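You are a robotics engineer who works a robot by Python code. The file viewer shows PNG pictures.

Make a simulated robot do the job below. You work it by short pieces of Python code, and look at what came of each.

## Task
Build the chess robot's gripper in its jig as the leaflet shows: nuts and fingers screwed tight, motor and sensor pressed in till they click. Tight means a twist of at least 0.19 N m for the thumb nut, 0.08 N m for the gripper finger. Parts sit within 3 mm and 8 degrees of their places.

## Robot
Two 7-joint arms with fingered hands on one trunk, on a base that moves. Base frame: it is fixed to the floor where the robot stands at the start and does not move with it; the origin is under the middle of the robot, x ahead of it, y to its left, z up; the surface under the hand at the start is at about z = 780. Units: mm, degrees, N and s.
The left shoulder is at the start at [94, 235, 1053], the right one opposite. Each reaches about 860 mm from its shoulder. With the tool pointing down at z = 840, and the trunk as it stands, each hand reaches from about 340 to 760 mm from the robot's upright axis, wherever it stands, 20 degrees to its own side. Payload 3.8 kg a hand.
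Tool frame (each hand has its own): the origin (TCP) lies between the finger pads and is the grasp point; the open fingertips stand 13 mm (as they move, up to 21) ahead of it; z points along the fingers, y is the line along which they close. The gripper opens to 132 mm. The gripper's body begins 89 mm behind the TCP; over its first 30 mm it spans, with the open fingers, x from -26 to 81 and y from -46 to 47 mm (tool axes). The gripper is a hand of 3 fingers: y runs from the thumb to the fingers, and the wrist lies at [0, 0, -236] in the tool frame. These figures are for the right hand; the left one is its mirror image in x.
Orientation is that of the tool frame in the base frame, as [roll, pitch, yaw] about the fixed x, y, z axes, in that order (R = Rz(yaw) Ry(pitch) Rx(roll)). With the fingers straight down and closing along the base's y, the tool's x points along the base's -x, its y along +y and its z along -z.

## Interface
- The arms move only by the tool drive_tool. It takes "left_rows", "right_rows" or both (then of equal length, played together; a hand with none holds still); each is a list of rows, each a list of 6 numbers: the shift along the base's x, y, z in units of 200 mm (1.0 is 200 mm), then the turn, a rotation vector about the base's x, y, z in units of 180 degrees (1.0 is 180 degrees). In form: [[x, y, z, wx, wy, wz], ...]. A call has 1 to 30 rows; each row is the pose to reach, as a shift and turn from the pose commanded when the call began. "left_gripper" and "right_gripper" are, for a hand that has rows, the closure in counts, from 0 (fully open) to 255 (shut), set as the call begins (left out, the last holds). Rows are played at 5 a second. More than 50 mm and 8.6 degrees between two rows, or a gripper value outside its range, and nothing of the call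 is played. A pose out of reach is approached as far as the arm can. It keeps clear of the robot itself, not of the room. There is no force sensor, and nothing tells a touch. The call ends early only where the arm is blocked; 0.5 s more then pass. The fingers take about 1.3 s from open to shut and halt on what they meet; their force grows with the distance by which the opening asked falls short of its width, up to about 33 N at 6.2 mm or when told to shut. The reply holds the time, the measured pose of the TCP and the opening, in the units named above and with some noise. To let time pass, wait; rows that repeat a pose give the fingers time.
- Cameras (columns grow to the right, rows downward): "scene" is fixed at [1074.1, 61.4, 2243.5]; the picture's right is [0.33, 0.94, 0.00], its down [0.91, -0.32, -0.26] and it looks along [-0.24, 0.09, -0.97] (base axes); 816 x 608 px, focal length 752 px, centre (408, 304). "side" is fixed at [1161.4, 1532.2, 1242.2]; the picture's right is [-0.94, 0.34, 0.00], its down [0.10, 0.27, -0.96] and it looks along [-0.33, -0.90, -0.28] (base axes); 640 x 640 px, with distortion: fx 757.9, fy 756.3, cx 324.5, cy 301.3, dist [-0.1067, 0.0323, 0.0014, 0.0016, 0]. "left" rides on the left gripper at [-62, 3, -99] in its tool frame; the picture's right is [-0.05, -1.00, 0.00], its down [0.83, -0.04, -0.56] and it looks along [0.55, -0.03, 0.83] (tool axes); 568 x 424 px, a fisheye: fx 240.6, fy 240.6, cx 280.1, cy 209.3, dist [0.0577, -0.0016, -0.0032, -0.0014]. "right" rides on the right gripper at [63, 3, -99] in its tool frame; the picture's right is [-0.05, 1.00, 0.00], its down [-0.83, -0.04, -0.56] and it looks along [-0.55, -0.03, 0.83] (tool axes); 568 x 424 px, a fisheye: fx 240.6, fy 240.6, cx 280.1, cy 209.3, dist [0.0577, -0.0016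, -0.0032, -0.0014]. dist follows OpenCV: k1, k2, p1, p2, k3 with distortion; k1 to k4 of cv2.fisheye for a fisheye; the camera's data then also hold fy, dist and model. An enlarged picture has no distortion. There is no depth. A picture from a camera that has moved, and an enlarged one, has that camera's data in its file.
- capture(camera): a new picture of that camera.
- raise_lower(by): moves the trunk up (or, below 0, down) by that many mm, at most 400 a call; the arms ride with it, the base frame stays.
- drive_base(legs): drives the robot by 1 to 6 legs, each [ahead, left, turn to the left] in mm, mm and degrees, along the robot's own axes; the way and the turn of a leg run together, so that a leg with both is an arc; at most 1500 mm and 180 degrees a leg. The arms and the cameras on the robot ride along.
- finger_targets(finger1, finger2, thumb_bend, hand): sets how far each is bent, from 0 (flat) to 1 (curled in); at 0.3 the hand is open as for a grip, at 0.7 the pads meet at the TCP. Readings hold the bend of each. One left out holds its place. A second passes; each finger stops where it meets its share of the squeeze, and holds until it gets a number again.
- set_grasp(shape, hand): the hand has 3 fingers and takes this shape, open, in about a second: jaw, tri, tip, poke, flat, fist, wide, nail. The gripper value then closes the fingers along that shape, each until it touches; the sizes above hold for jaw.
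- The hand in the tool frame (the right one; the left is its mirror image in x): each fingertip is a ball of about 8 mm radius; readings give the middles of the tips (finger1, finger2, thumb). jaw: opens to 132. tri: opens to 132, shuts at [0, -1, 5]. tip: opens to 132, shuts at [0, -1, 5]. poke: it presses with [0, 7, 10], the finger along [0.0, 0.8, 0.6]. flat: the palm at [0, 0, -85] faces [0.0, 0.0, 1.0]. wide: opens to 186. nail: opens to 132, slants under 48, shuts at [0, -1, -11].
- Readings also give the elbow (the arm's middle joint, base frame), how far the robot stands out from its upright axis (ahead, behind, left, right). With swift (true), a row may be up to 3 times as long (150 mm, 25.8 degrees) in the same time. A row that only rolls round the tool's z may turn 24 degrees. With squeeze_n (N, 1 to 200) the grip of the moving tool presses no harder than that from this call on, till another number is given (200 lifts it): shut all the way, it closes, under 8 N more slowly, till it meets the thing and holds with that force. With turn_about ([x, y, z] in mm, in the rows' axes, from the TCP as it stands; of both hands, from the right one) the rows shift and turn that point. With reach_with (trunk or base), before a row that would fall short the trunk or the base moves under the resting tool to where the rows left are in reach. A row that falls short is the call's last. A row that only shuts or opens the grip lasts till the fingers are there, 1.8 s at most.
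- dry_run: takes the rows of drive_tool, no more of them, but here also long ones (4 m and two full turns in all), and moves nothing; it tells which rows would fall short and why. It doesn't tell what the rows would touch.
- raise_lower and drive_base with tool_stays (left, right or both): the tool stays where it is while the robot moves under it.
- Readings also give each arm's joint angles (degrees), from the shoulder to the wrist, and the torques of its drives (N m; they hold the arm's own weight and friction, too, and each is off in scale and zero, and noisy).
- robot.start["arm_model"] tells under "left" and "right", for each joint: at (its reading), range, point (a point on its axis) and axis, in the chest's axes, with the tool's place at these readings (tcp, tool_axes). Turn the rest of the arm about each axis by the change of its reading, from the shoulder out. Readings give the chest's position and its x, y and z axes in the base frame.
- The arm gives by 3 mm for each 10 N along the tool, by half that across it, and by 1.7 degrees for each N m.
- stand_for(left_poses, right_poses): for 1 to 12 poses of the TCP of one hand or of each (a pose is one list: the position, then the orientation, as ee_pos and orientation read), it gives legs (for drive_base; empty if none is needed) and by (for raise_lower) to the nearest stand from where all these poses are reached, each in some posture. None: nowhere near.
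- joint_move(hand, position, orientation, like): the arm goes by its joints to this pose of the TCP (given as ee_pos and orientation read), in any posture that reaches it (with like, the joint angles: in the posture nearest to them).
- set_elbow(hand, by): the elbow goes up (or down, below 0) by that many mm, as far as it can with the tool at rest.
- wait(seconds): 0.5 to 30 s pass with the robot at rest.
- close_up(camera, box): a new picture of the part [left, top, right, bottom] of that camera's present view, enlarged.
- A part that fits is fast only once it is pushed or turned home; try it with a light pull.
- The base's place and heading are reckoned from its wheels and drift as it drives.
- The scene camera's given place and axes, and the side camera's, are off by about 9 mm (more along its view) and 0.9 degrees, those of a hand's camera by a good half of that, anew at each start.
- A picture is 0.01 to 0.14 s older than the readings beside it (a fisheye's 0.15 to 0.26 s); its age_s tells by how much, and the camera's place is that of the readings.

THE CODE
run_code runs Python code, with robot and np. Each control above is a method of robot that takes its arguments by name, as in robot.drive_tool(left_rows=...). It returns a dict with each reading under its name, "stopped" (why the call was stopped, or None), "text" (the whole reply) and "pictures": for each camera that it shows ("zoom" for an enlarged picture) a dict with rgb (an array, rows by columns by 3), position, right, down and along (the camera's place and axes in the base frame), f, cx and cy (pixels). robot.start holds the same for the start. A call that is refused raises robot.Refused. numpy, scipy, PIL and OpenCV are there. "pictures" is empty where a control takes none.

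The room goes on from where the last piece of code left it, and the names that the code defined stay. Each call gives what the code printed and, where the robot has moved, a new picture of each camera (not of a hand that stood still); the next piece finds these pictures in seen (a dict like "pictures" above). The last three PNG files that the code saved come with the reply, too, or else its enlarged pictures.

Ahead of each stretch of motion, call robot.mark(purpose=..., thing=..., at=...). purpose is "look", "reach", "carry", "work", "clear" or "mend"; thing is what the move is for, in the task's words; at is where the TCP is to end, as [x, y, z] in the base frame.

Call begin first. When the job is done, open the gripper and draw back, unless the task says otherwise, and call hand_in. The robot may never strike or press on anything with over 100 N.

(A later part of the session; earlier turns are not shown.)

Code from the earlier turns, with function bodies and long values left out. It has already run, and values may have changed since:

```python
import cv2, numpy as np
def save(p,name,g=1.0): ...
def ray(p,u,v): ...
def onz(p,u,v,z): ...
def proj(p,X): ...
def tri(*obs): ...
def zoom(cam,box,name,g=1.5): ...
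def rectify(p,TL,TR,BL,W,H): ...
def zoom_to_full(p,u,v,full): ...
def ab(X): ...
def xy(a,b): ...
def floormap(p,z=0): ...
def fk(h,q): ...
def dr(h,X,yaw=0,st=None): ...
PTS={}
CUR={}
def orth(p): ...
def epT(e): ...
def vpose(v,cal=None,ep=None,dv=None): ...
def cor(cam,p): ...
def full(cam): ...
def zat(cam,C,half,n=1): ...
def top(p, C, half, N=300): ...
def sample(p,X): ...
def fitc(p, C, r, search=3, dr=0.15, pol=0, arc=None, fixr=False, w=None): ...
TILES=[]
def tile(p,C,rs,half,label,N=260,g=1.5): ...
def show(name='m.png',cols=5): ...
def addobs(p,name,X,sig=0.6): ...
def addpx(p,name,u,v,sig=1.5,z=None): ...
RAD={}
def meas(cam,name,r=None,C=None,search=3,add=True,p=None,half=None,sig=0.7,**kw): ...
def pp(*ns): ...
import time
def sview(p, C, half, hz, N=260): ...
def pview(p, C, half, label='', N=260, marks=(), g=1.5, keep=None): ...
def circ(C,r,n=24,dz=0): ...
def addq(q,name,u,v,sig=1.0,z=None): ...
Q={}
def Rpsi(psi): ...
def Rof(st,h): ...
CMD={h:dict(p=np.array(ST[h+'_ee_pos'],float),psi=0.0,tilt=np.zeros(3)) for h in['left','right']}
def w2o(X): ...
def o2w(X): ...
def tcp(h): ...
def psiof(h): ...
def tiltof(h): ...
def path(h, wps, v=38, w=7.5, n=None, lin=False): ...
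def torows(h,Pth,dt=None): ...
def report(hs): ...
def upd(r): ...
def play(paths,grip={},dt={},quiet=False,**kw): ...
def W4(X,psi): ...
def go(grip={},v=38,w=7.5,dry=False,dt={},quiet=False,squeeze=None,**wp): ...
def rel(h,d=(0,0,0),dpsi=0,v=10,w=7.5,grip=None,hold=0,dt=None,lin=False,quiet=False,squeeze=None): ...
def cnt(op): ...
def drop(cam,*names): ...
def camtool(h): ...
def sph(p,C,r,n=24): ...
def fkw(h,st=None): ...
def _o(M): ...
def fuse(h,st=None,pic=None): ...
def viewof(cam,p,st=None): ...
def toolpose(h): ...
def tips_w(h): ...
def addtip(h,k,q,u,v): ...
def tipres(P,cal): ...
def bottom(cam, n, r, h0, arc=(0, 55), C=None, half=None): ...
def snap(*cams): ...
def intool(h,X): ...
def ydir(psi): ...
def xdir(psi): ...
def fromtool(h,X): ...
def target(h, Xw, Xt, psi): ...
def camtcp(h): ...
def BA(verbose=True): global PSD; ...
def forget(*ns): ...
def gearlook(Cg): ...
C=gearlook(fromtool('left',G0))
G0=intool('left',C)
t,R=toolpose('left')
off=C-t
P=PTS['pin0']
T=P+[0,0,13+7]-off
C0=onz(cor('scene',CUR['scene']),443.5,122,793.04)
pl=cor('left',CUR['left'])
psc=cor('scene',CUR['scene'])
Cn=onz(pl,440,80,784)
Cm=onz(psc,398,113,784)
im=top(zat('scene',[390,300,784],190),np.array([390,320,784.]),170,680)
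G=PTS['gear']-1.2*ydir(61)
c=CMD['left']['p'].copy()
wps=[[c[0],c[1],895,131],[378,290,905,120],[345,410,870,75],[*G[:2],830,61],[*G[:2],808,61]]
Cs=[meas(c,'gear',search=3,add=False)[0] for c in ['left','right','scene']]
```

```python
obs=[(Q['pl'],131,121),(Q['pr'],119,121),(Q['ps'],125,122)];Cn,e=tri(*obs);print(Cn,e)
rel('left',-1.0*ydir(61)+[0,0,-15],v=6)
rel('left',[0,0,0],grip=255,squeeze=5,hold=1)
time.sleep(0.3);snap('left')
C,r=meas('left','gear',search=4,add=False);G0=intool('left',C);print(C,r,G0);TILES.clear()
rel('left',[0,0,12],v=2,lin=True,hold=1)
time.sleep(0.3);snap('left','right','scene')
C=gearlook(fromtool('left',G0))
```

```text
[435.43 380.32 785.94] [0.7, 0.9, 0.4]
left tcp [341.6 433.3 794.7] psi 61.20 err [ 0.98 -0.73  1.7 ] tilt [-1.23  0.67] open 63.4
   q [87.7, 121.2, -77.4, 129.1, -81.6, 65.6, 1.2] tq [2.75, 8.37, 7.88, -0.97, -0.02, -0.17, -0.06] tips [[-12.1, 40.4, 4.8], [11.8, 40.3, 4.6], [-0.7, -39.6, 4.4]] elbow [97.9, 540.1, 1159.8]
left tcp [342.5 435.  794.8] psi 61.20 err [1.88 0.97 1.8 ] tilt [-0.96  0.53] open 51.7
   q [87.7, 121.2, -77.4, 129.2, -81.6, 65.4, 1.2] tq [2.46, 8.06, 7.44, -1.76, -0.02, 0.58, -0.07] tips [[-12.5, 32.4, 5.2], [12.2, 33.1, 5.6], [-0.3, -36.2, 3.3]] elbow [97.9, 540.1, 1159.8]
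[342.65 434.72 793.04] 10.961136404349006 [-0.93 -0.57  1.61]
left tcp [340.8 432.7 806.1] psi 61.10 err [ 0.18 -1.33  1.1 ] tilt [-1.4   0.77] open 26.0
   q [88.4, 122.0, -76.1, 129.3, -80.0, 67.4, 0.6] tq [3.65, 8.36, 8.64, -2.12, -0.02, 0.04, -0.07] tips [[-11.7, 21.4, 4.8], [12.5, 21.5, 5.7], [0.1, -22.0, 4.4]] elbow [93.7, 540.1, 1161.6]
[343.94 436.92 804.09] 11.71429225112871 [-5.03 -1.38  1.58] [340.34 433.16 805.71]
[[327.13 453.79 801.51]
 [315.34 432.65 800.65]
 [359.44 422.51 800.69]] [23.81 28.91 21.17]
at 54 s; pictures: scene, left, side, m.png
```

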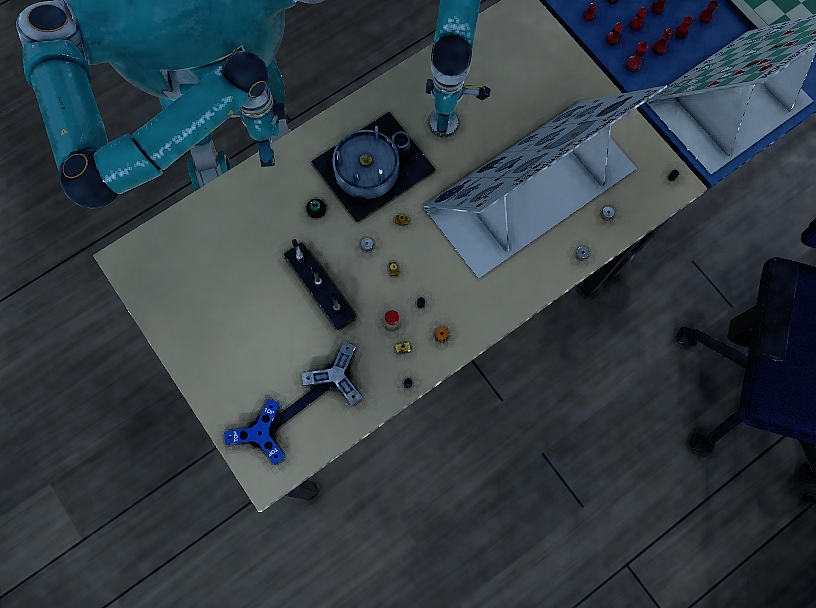

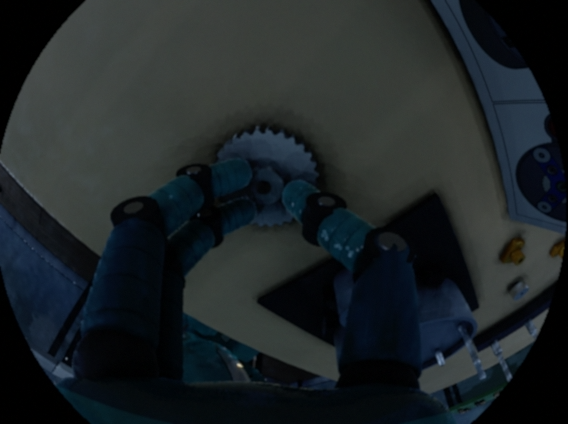

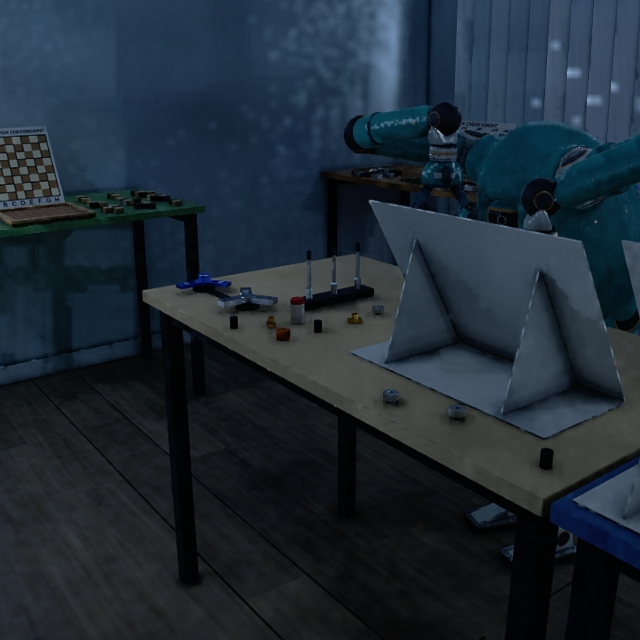

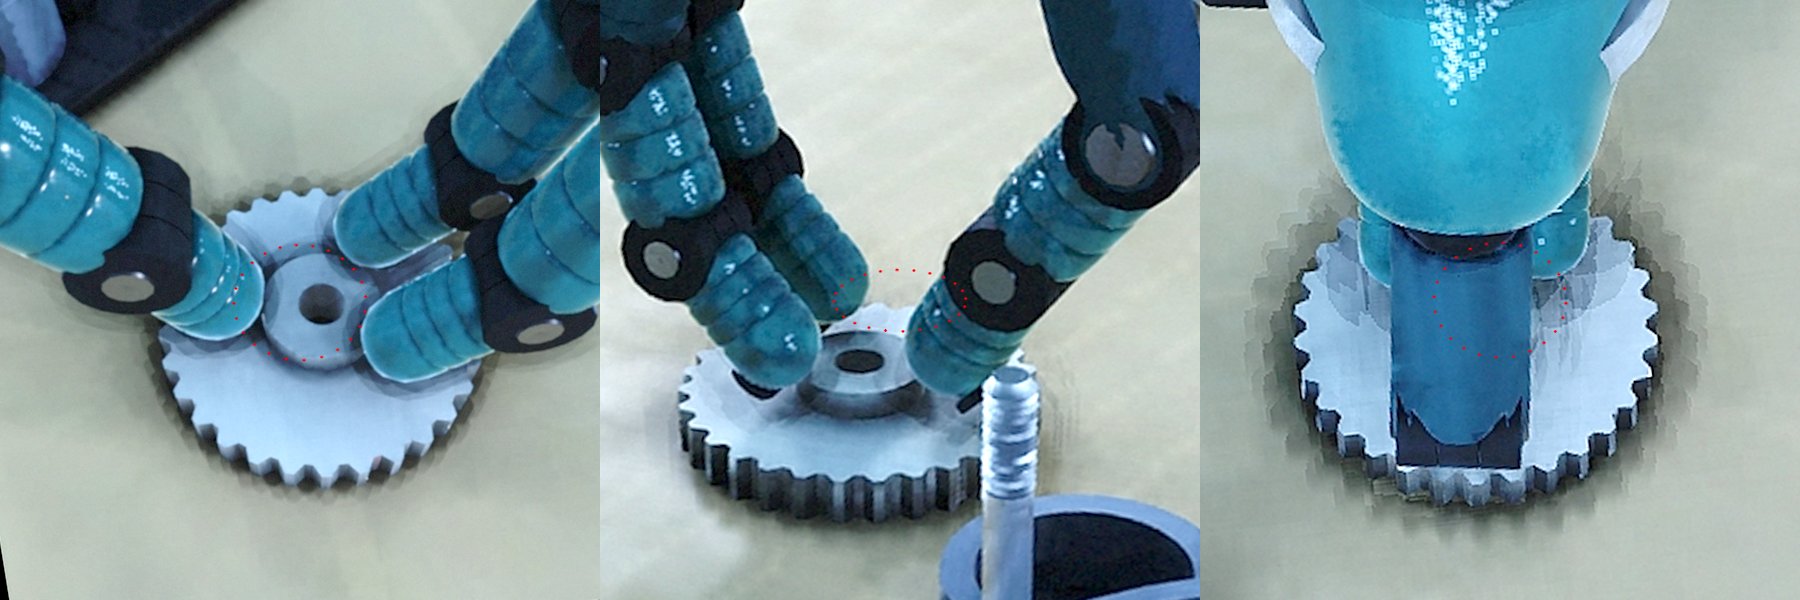

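```python
upd(robot.set_grasp(shape='nail',hand='left'))
snap('right','left');C0=onz(cor('left',CUR['left']),263,187,793.04)
Cs=[meas(c,'gear',C=C0,search=3,add=False)[0] for c in ['left','right']];print(Cs);TILES.clear()
PTS['gear']=(Cs[0]+Cs[1])/2;t,R=toolpose('left');d=PTS['gear']-1.5*ydir(61)-t;d[2]=-3;print(d)
rel('left',d,grip=cnt(32),dt=-1.5*xdir(61),hold=4)
time.sleep(0.3);snap('left','right','scene')
C=gearlook(PTS['gear'])
```

```text
[array([336.22, 432.58, 793.04]), array([338.91, 437.65, 793.04])]
[-1.8   0.58 -3.  ]
left tcp [339.4 434.5 802.6] psi 61.10 err [ 0.58 -0.12  0.6 ] tilt [ 0.45 -0.02] open 50.2
   q [91.5, 123.4, -80.7, 130.3, -81.5, 64.7, -0.1] tq [3.09, 8.11, 8.22, -1.39, -0.07, 0.05, 0.0] tips [[-12.3, 27.0, -9.7], [11.9, 26.8, -10.3], [0.4, -40.7, -1.2]] elbow [85.8, 538.1, 1162.2]
[333.78 437.55 793.04] 10.426556144834256 [-0.14  5.85  9.67] [338.76 434.59 802.74]
[[321.03 458.41 812.35]
 [309.49 437.13 812.87]
 [374.18 414.55 804.14]] [24.45 24.29 46.5 ]
at 57 s; pictures: scene, left, side, m.png
```

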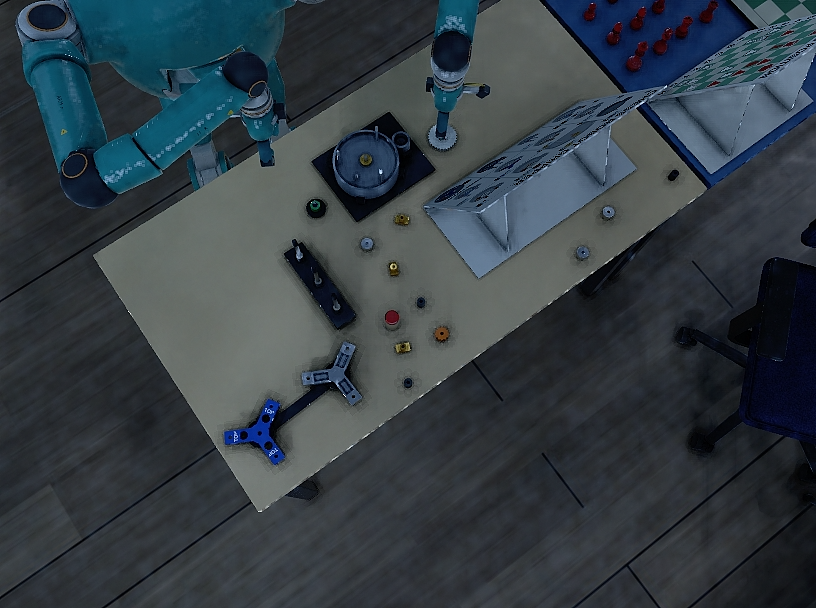

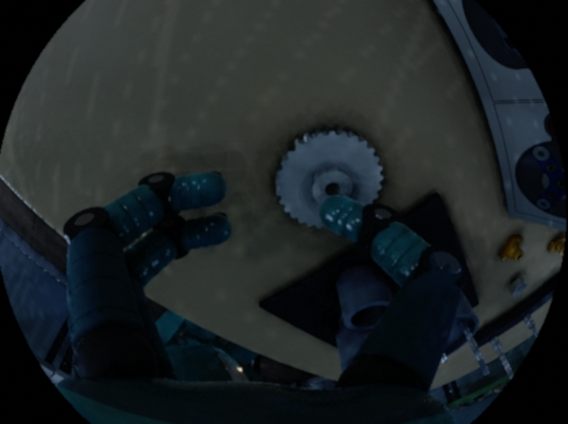

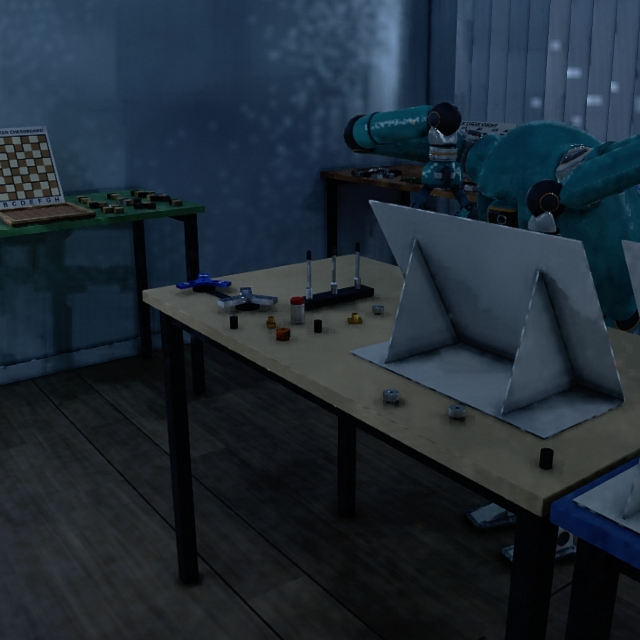

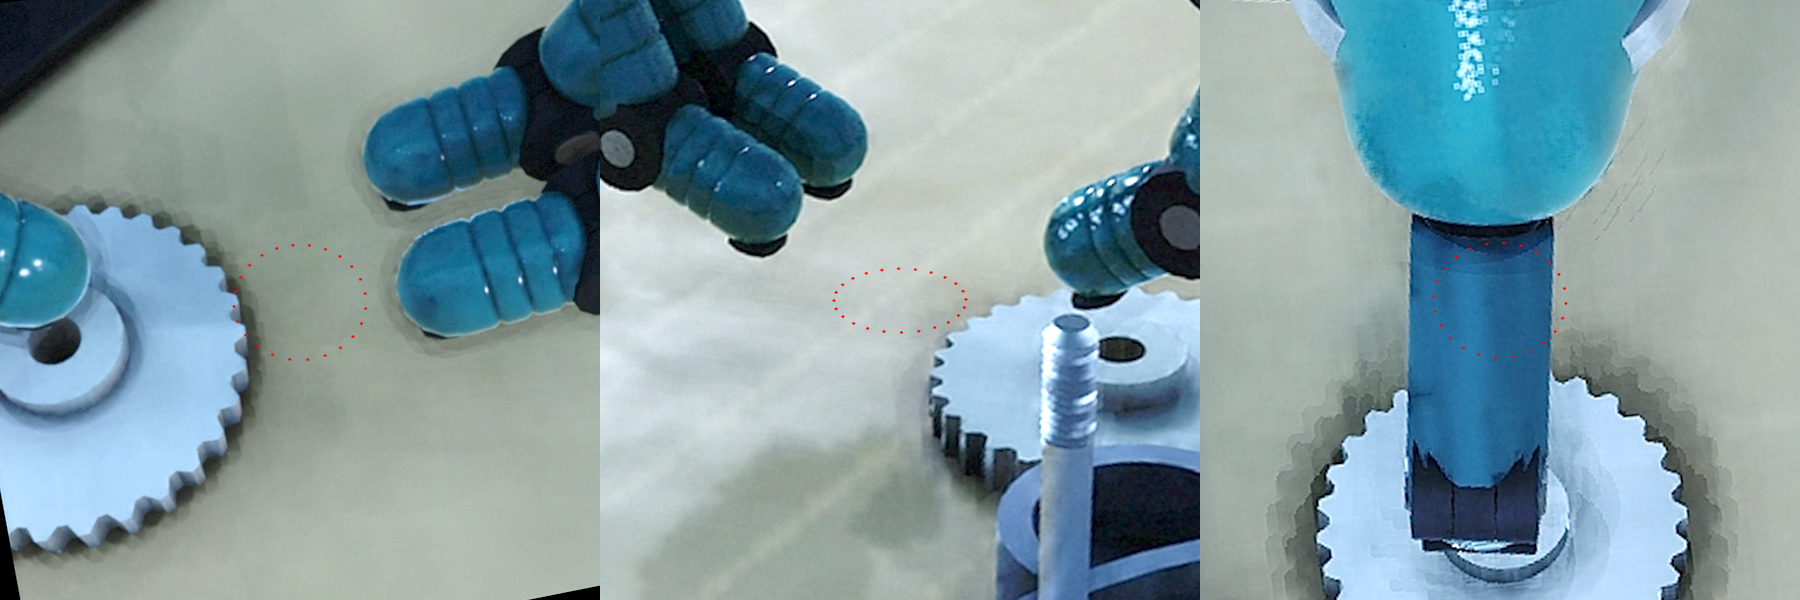

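```python
snap('right','left','scene');C0=onz(cor('left',CUR['left']),333,188,793.04)
Cs=[meas(c,'gear',C=C0,search=3,add=False)[0] for c in ['left','right']];print(Cs);show('n.png')
PTS['gear']=(Cs[0]+Cs[1])/2;t,R=toolpose('left');d=PTS['gear']-1.5*ydir(61)-t;d[2]=-3;print(d)
rel('left',d,v=14)
time.sleep(0.3);snap('left','right','scene')
C=gearlook(PTS['gear'])
```

```text
[array([370.2 , 420.05, 793.04]), array([369.03, 419.44, 793.04])]
[ 32.17 -15.57  -3.  ]
left tcp [371.5 417.9 798.7] psi 61.20 err [ 0.51 -1.15 -0.3 ] tilt [ 0.31 -0.06] open 32.6
   q [91.7, 116.2, -77.9, 126.5, -82.4, 67.5, 4.0] tq [4.54, 8.58, 8.84, -1.67, -0.03, -0.11, -0.14] tips [[-12.3, 24.2, -11.1], [11.6, 24.5, -10.4], [-0.3, -24.3, -12.6]] elbow [119.1, 543.8, 1145.6]
[370.81 418.9  793.04] 11.038217552446362 [0.02 0.7  6.14] [371.4  418.58 799.18]
[[356.09 441.04 810.2 ]
 [344.29 420.25 809.44]
 [392.76 407.11 811.89]] [26.58 26.55 24.92]
at 58 s; pictures: scene, left, side, n.png, m.png
```

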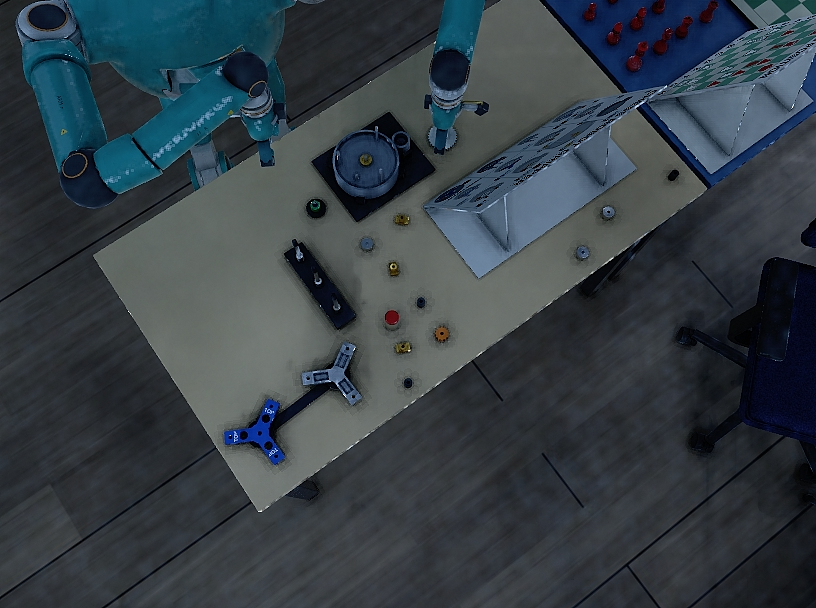

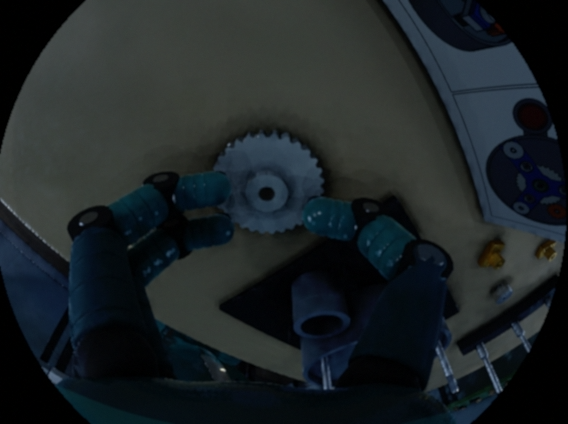

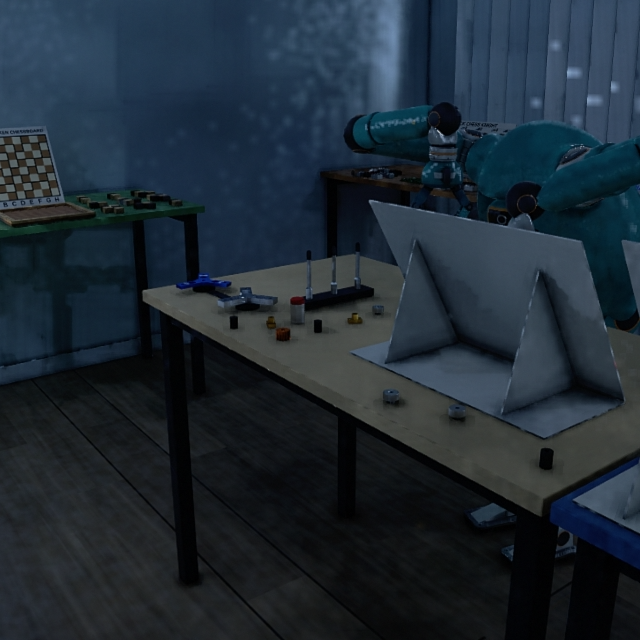

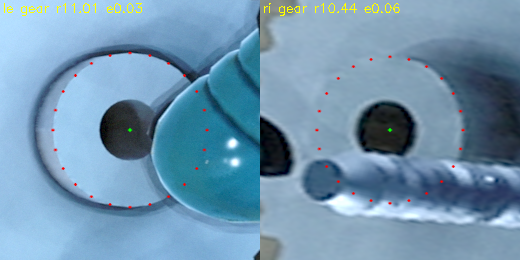

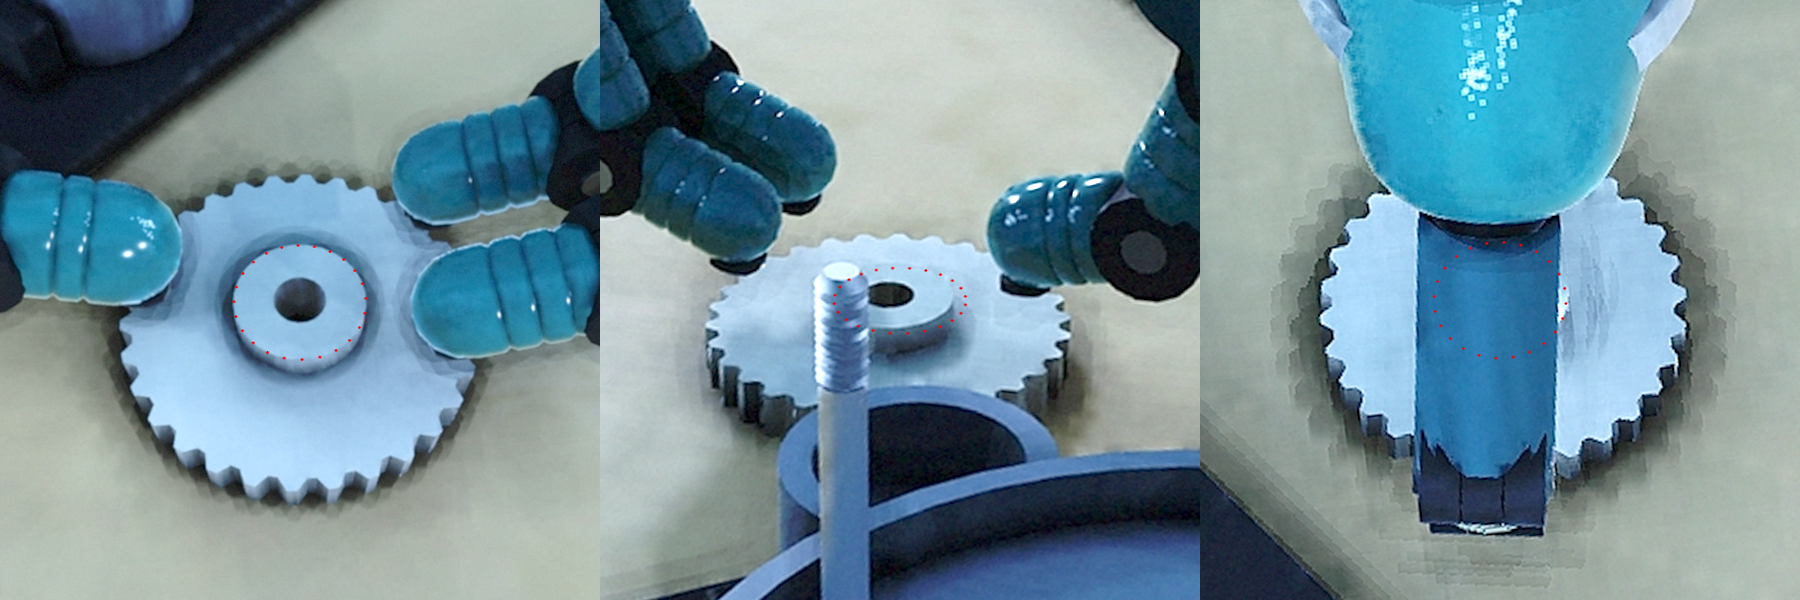

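```python
rel('left',-0.8*ydir(61)+[0,0,-12.2],v=5)
rel('left',[0,0,0],grip=255,squeeze=7,hold=1)
time.sleep(0.3);snap('left','right','scene')
RAD['gear']=(4.4,dict(pol=-1,dr=0.05))
C=gearlook(C);G0=intool('left',C)
```

```text
left tcp [372.  418.  787.4] psi 61.20 err [ 0.31 -0.66  0.6 ] tilt [ 0.31 -0.06] open 32.6
   q [90.4, 115.3, -78.8, 126.5, -83.9, 65.8, 4.7] tq [4.36, 8.72, 8.98, -1.26, -0.04, -0.11, -0.01] tips [[-12.3, 24.2, -11.1], [11.6, 24.5, -10.4], [-0.3, -24.3, -12.6]] elbow [128.8, 544.6, 1143.4]
left tcp [372.  417.9 787.7] psi 61.20 err [ 0.31 -0.76  0.9 ] tilt [ 0.31 -0.06] open 11.0
   q [90.4, 115.3, -78.7, 126.5, -83.9, 65.7, 4.7] tq [4.61, 8.54, 8.86, -1.48, 0.05, 0.08, -0.09] tips [[-11.5, 11.9, -10.0], [11.7, 12.1, -10.5], [-0.1, -16.8, -11.5]] elbow [128.8, 544.6, 1143.4]
[372.13 417.37 793.04] 4.346936022479679 [-0.18 -0.86 -5.29] [371.32 417.63 787.75]
[[366.39 433.44 797.73]
 [355.01 413.22 798.15]
 [386.01 409.6  799.33]] [17.07 17.62 15.91]
at 61 s; pictures: scene, left, side, m.png
```

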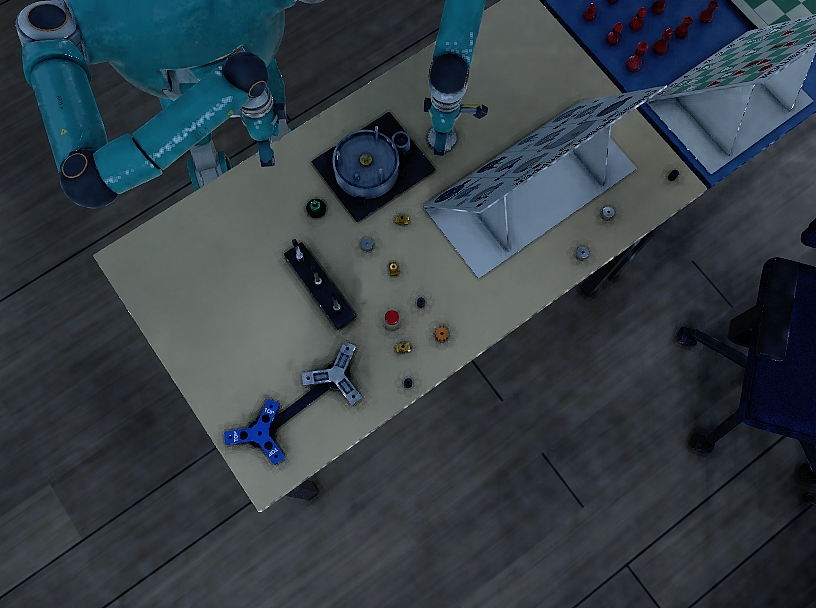

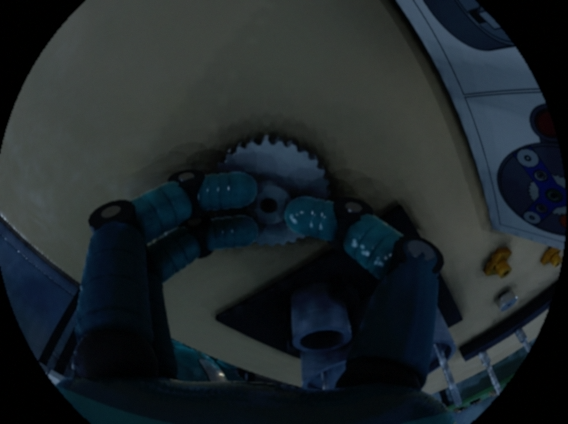

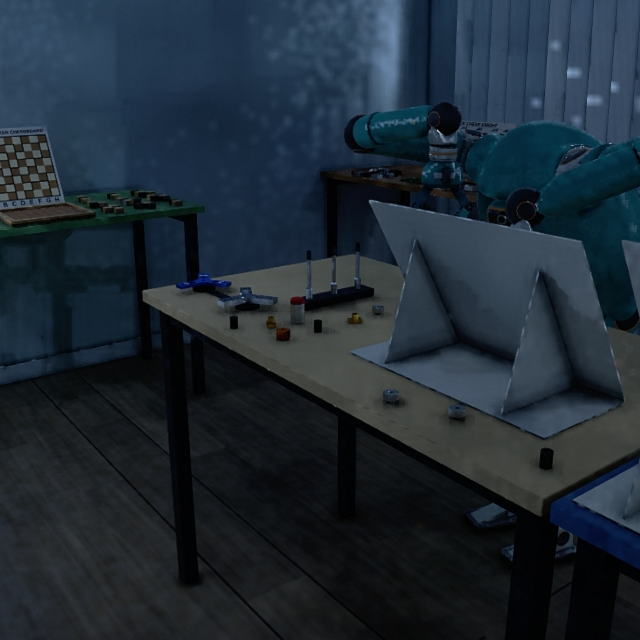

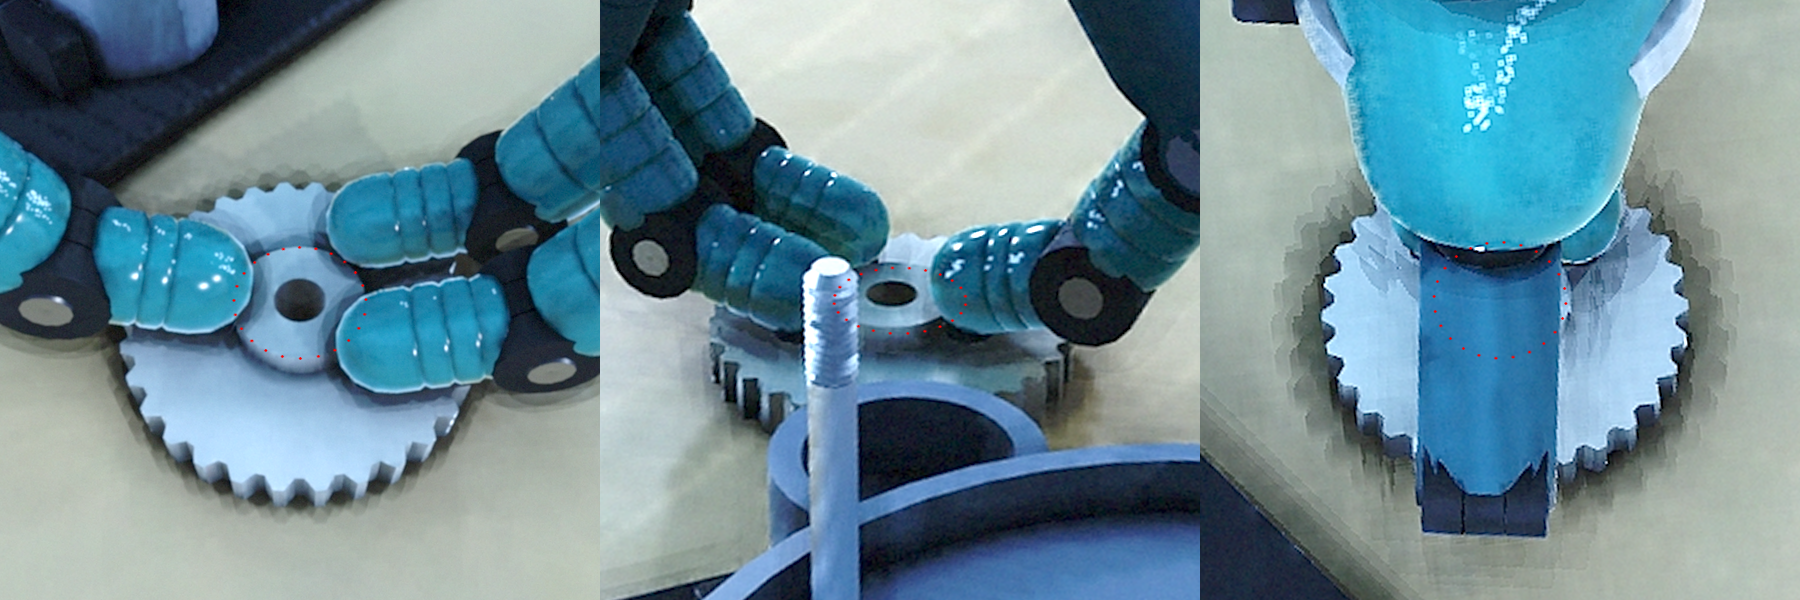

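```python
robot.mark(purpose='carry',thing='big gear',at=[388,244,839])
c=CMD['left']['p'].copy()
play({'left':np.array([[*(c+[0,0,z]),61] for z in [2,7,15,23,25]])})
time.sleep(0.5);snap('left','right','scene')
C=gearlook(fromtool('left',G0))
```

```text
left tcp [369.6 417.  812.6] psi 61.20 err [-2.09 -1.66  0.8 ] tilt [ 0.31 -0.06] open 9.6
   q [92.1, 117.2, -76.0, 126.7, -80.7, 69.3, 3.4] tq [4.92, 8.71, 8.98, -2.2, 0.04, 0.02, -0.08] tips [[-11.5, 11.9, -10.0], [11.7, 12.1, -10.5], [-0.3, -16.6, -10.3]] elbow [116.3, 542.0, 1147.0]
[371.74 417.77 817.54] 4.332158786300491 [-0.49 -1.12 -5.29] [370.55 417.88 812.24]
[[365.64 433.69 822.23]
 [354.24 413.48 822.66]
 [385.17 410.11 822.62]] [17.05 18.01 15.46]
at 62 s; pictures: scene, left, side, m.png
```

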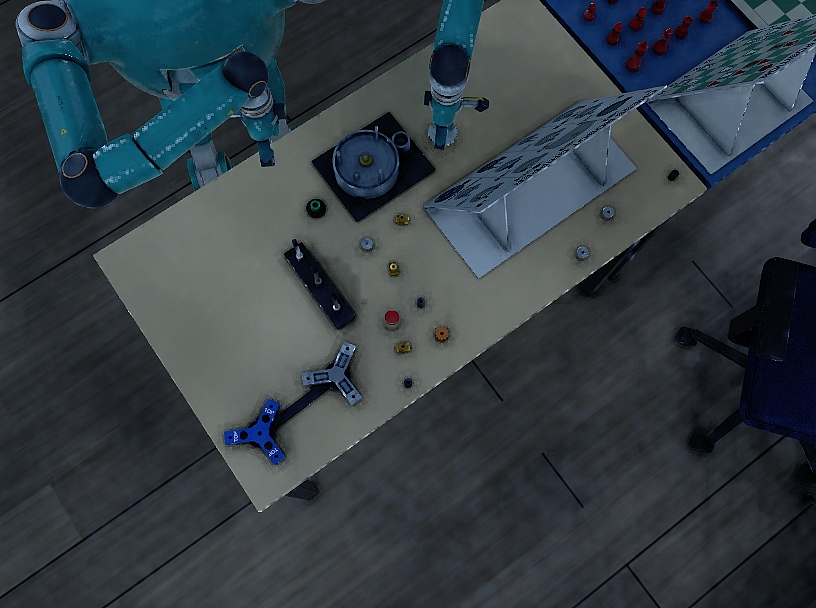

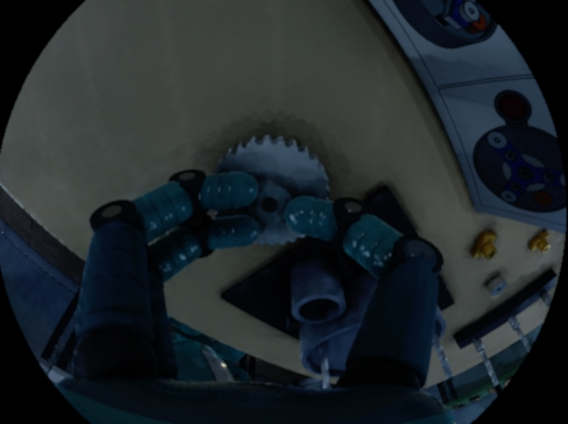

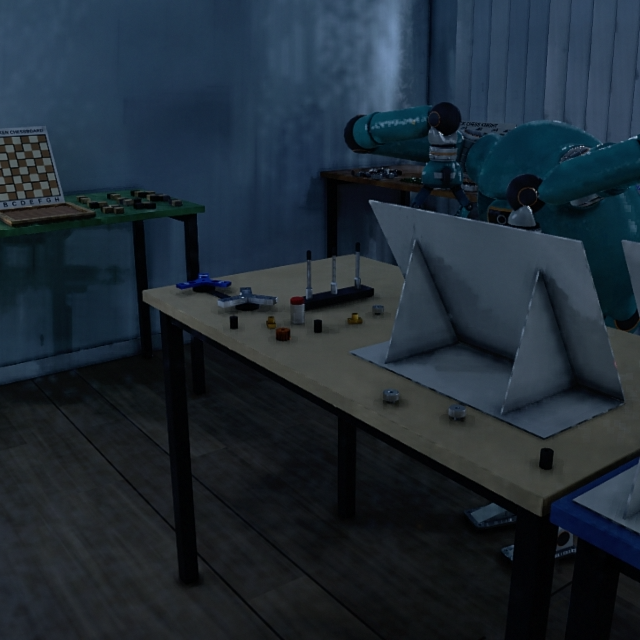

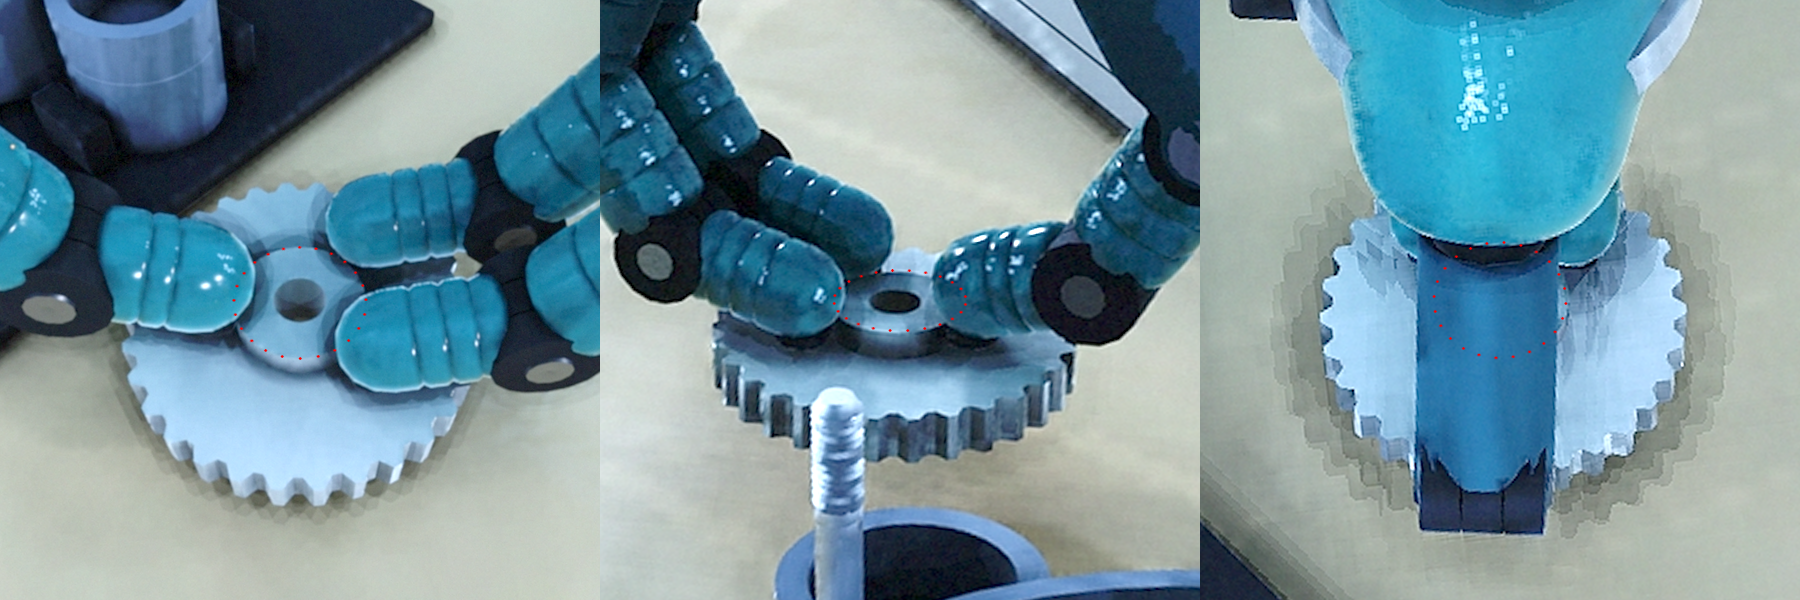

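```python
G0=intool('left',C);P=PTS['pin0'];c=CMD['left']['p'].copy()
T=target('left',P+[0,0,13+6],G0,82)
wps=[[c[0]+1,c[1]-6,850,63],[378,370,888,69],[386,275,895,80],[T[0],T[1],880,82],T]
go(dry=True,left=wps,v=17);go(left=wps,v=17)
time.sleep(0.5);snap('left','right','scene')
PTS['hg']=fromtool('left',G0);RAD['hg']=RAD['gear']
for c in ['left','right']: print(meas(c,'hg',search=3))
print(meas('left','cup',search=2))
for n in ['stB','stC']: Q['left',n]=pview(zat('left',PTS[n],10),PTS[n],10,marks=[circ(PTS[n],2,12)])
show('n.png')
for c in ['left','right']: pview(zat(c,PTS['hg'],50),PTS['hg'],50,marks=[circ(PTS['pin0'],4)],N=600)
show()
```

```text
18 rows; every row is in reach
left tcp [387.7 241.2 856.8] psi 82.20 err [ 0.44 -2.21 -0.29] tilt [-0.18  0.13] open 9.7
   q [103.6, 89.8, -65.8, 133.8, -80.3, 86.5, 61.5] tq [8.45, 6.61, 9.05, -0.98, -0.1, -0.07, -0.05] tips [[-11.5, 11.9, -10.0], [11.7, 12.1, -10.5], [-0.3, -16.6, -10.3]] elbow [256.3, 510.7, 1104.2]
(array([389.21, 242.81, 862.47]), np.float64(4.350072449297662))
(array([389.41, 244.12, 862.47]), np.float64(4.2695068232250515))
(array([363.11, 327.75, 819.96]), np.float64(14.33614046652029))
at 66 s; pictures: scene, left, side, n.png, m.png
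```

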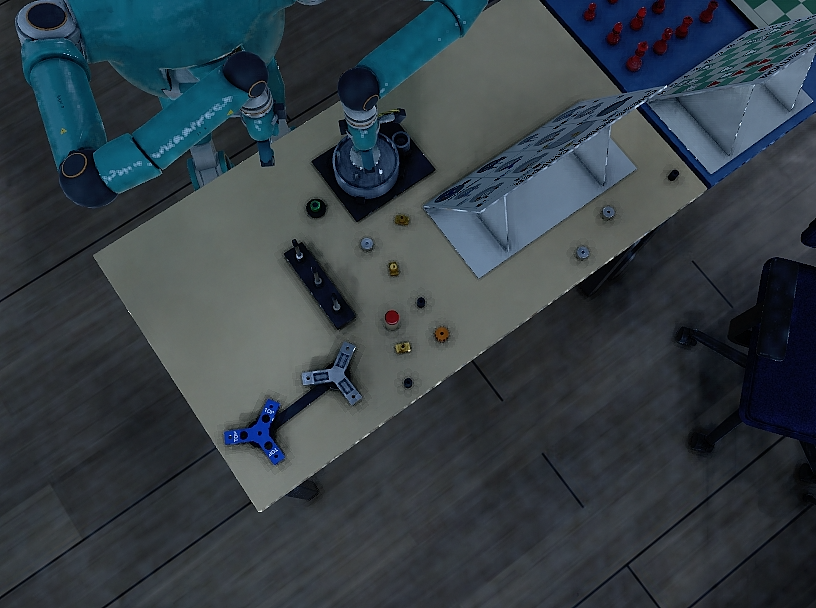

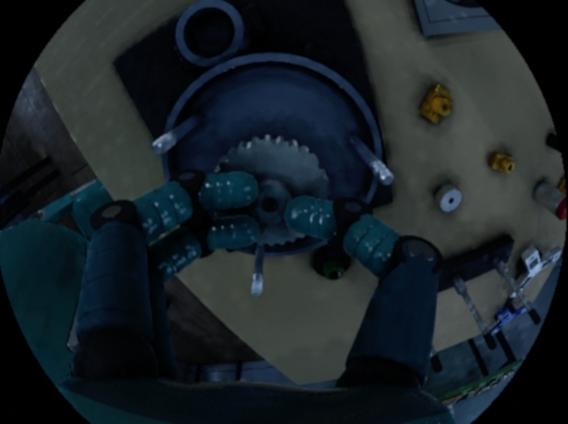

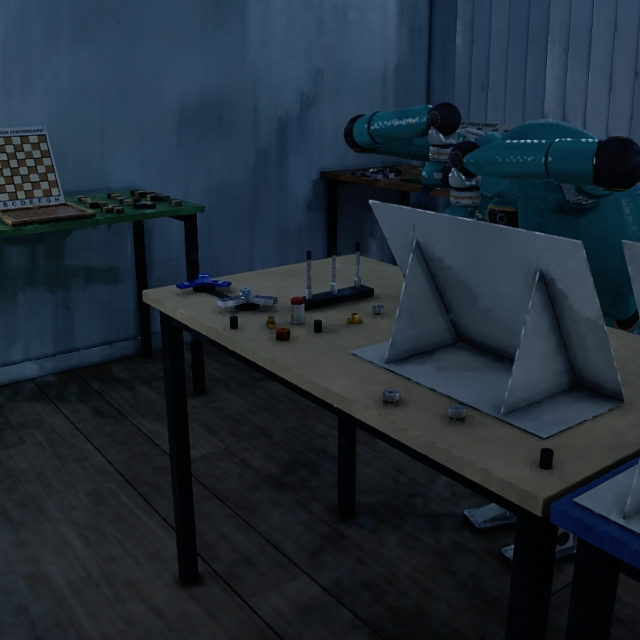

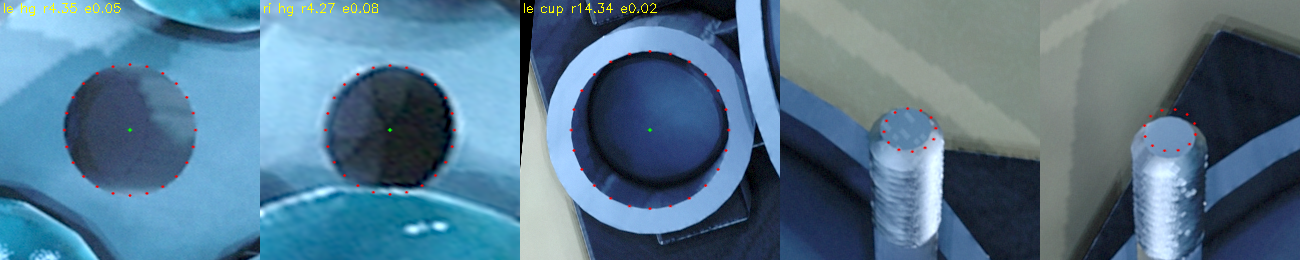

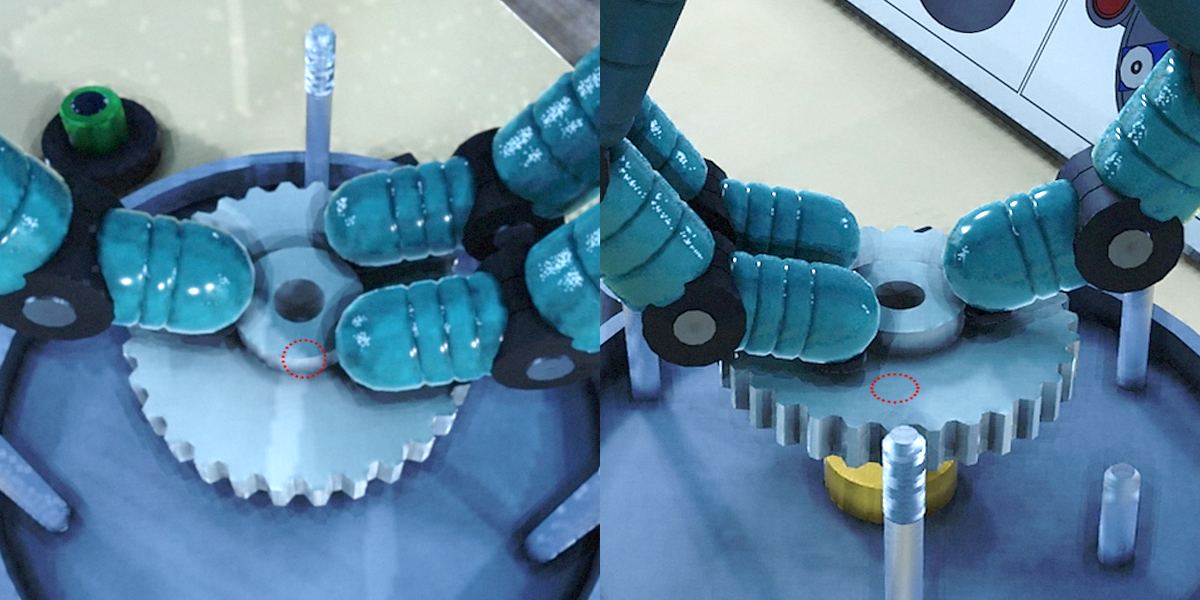

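```python
addq(Q['left','stB'],'stB',906-780,130,1.5);addq(Q['left','stC'],'stC',1170-1040,137,1.5)
BA(False);pp('hg','pin0');print(PTS['hg']-PTS['pin0'],intool('left',PTS['hg']))
C=PTS['hg']
for c in ['left','right']: pview(zat(c,C,36,n=2),C-[0,0,5],34,marks=[circ(C,29.7,96,-5),circ(C,29.7,96,-13),circ(C,11,36)],N=800)
show()
```

```text
hg [389.31 243.15 862.99] +- [0.38 0.58 1.  ]
pin0 [388.28 243.77 843.2 ] +- [0.37 0.39 0.8 ]
[ 1.03 -0.62 19.8 ] [-0.61 -1.22 -5.46]
at 66 s; pictures: m.png
```

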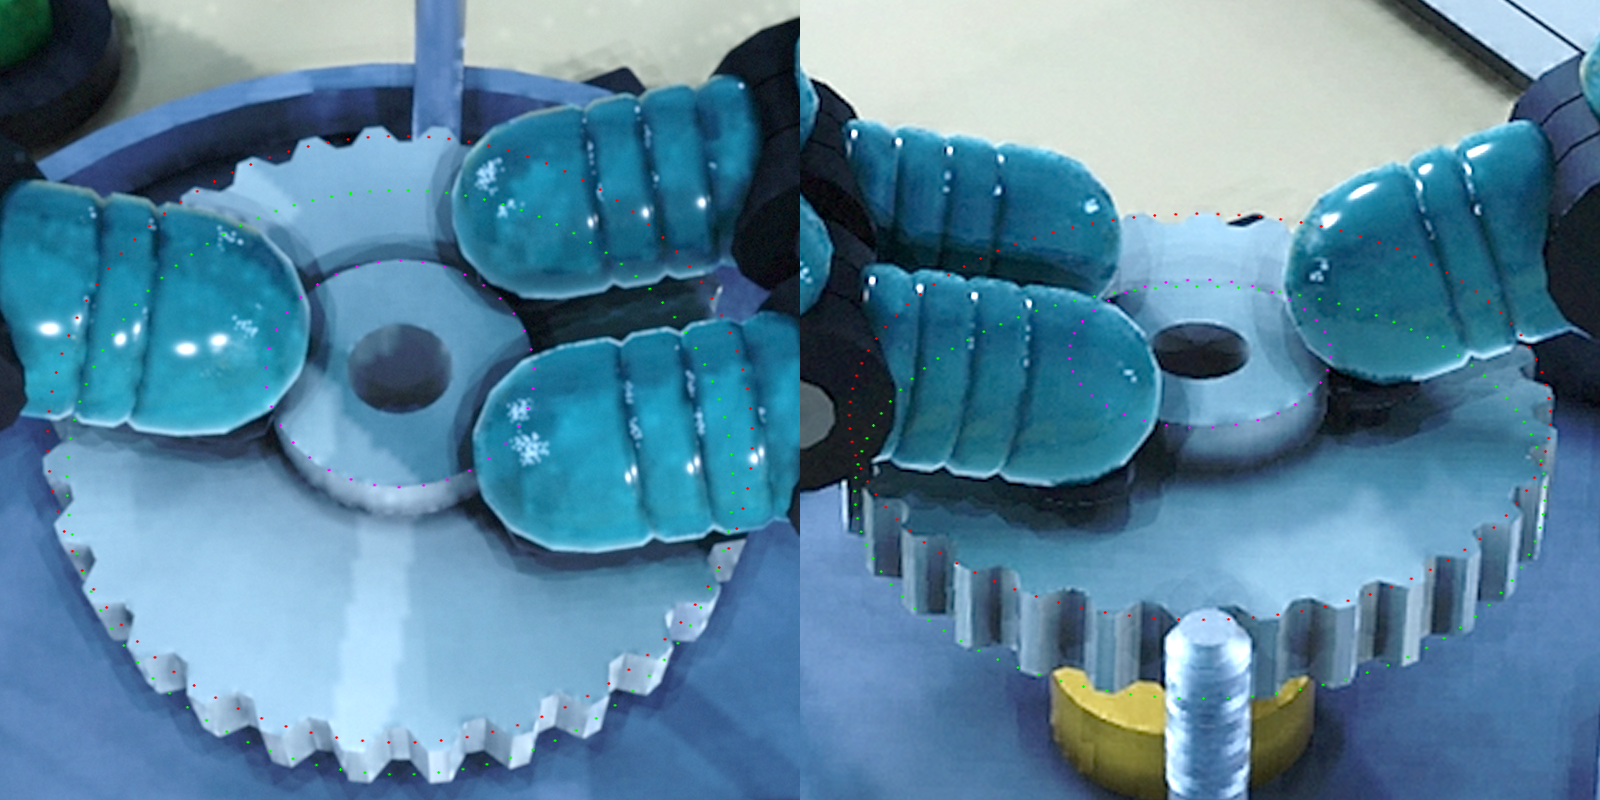

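```python
G0=intool('left',PTS['hg']);forget('hg')
c=CMD['left']['p'].copy();d=np.array([-1.03,0.62,0])
play({'left':np.array([[*(c+d+[0,0,-z]),82] for z in [2,4,6,8,11,15,18,20.3]])})
time.sleep(0.4);snap('left','right')
C=fromtool('left',G0);print(C-PTS['pin0'])
for c in ['left','right']: pview(zat(c,C,36,n=2),C-[0,0,5],34,marks=[circ(C,29.7,96,-5),circ(PTS['pin0'],3),circ(C,11,36)],N=600)
show()
```

```text
left tcp [386.1 243.9 837.4] psi 82.20 err [-0.13 -0.13  0.61] tilt [-0.1   0.01] open 9.7
   q [101.1, 89.5, -66.8, 134.6, -83.4, 84.4, 61.9] tq [7.47, 5.76, 7.7, 0.05, 0.57, 0.38, -0.07] tips [[-11.5, 11.9, -10.0], [12.5, 10.6, -11.7], [-0.3, -16.6, -10.3]] elbow [256.9, 512.0, 1098.6]
[-0.42  0.29  0.12]
at 68 s; pictures: scene, left, side, m.png
```

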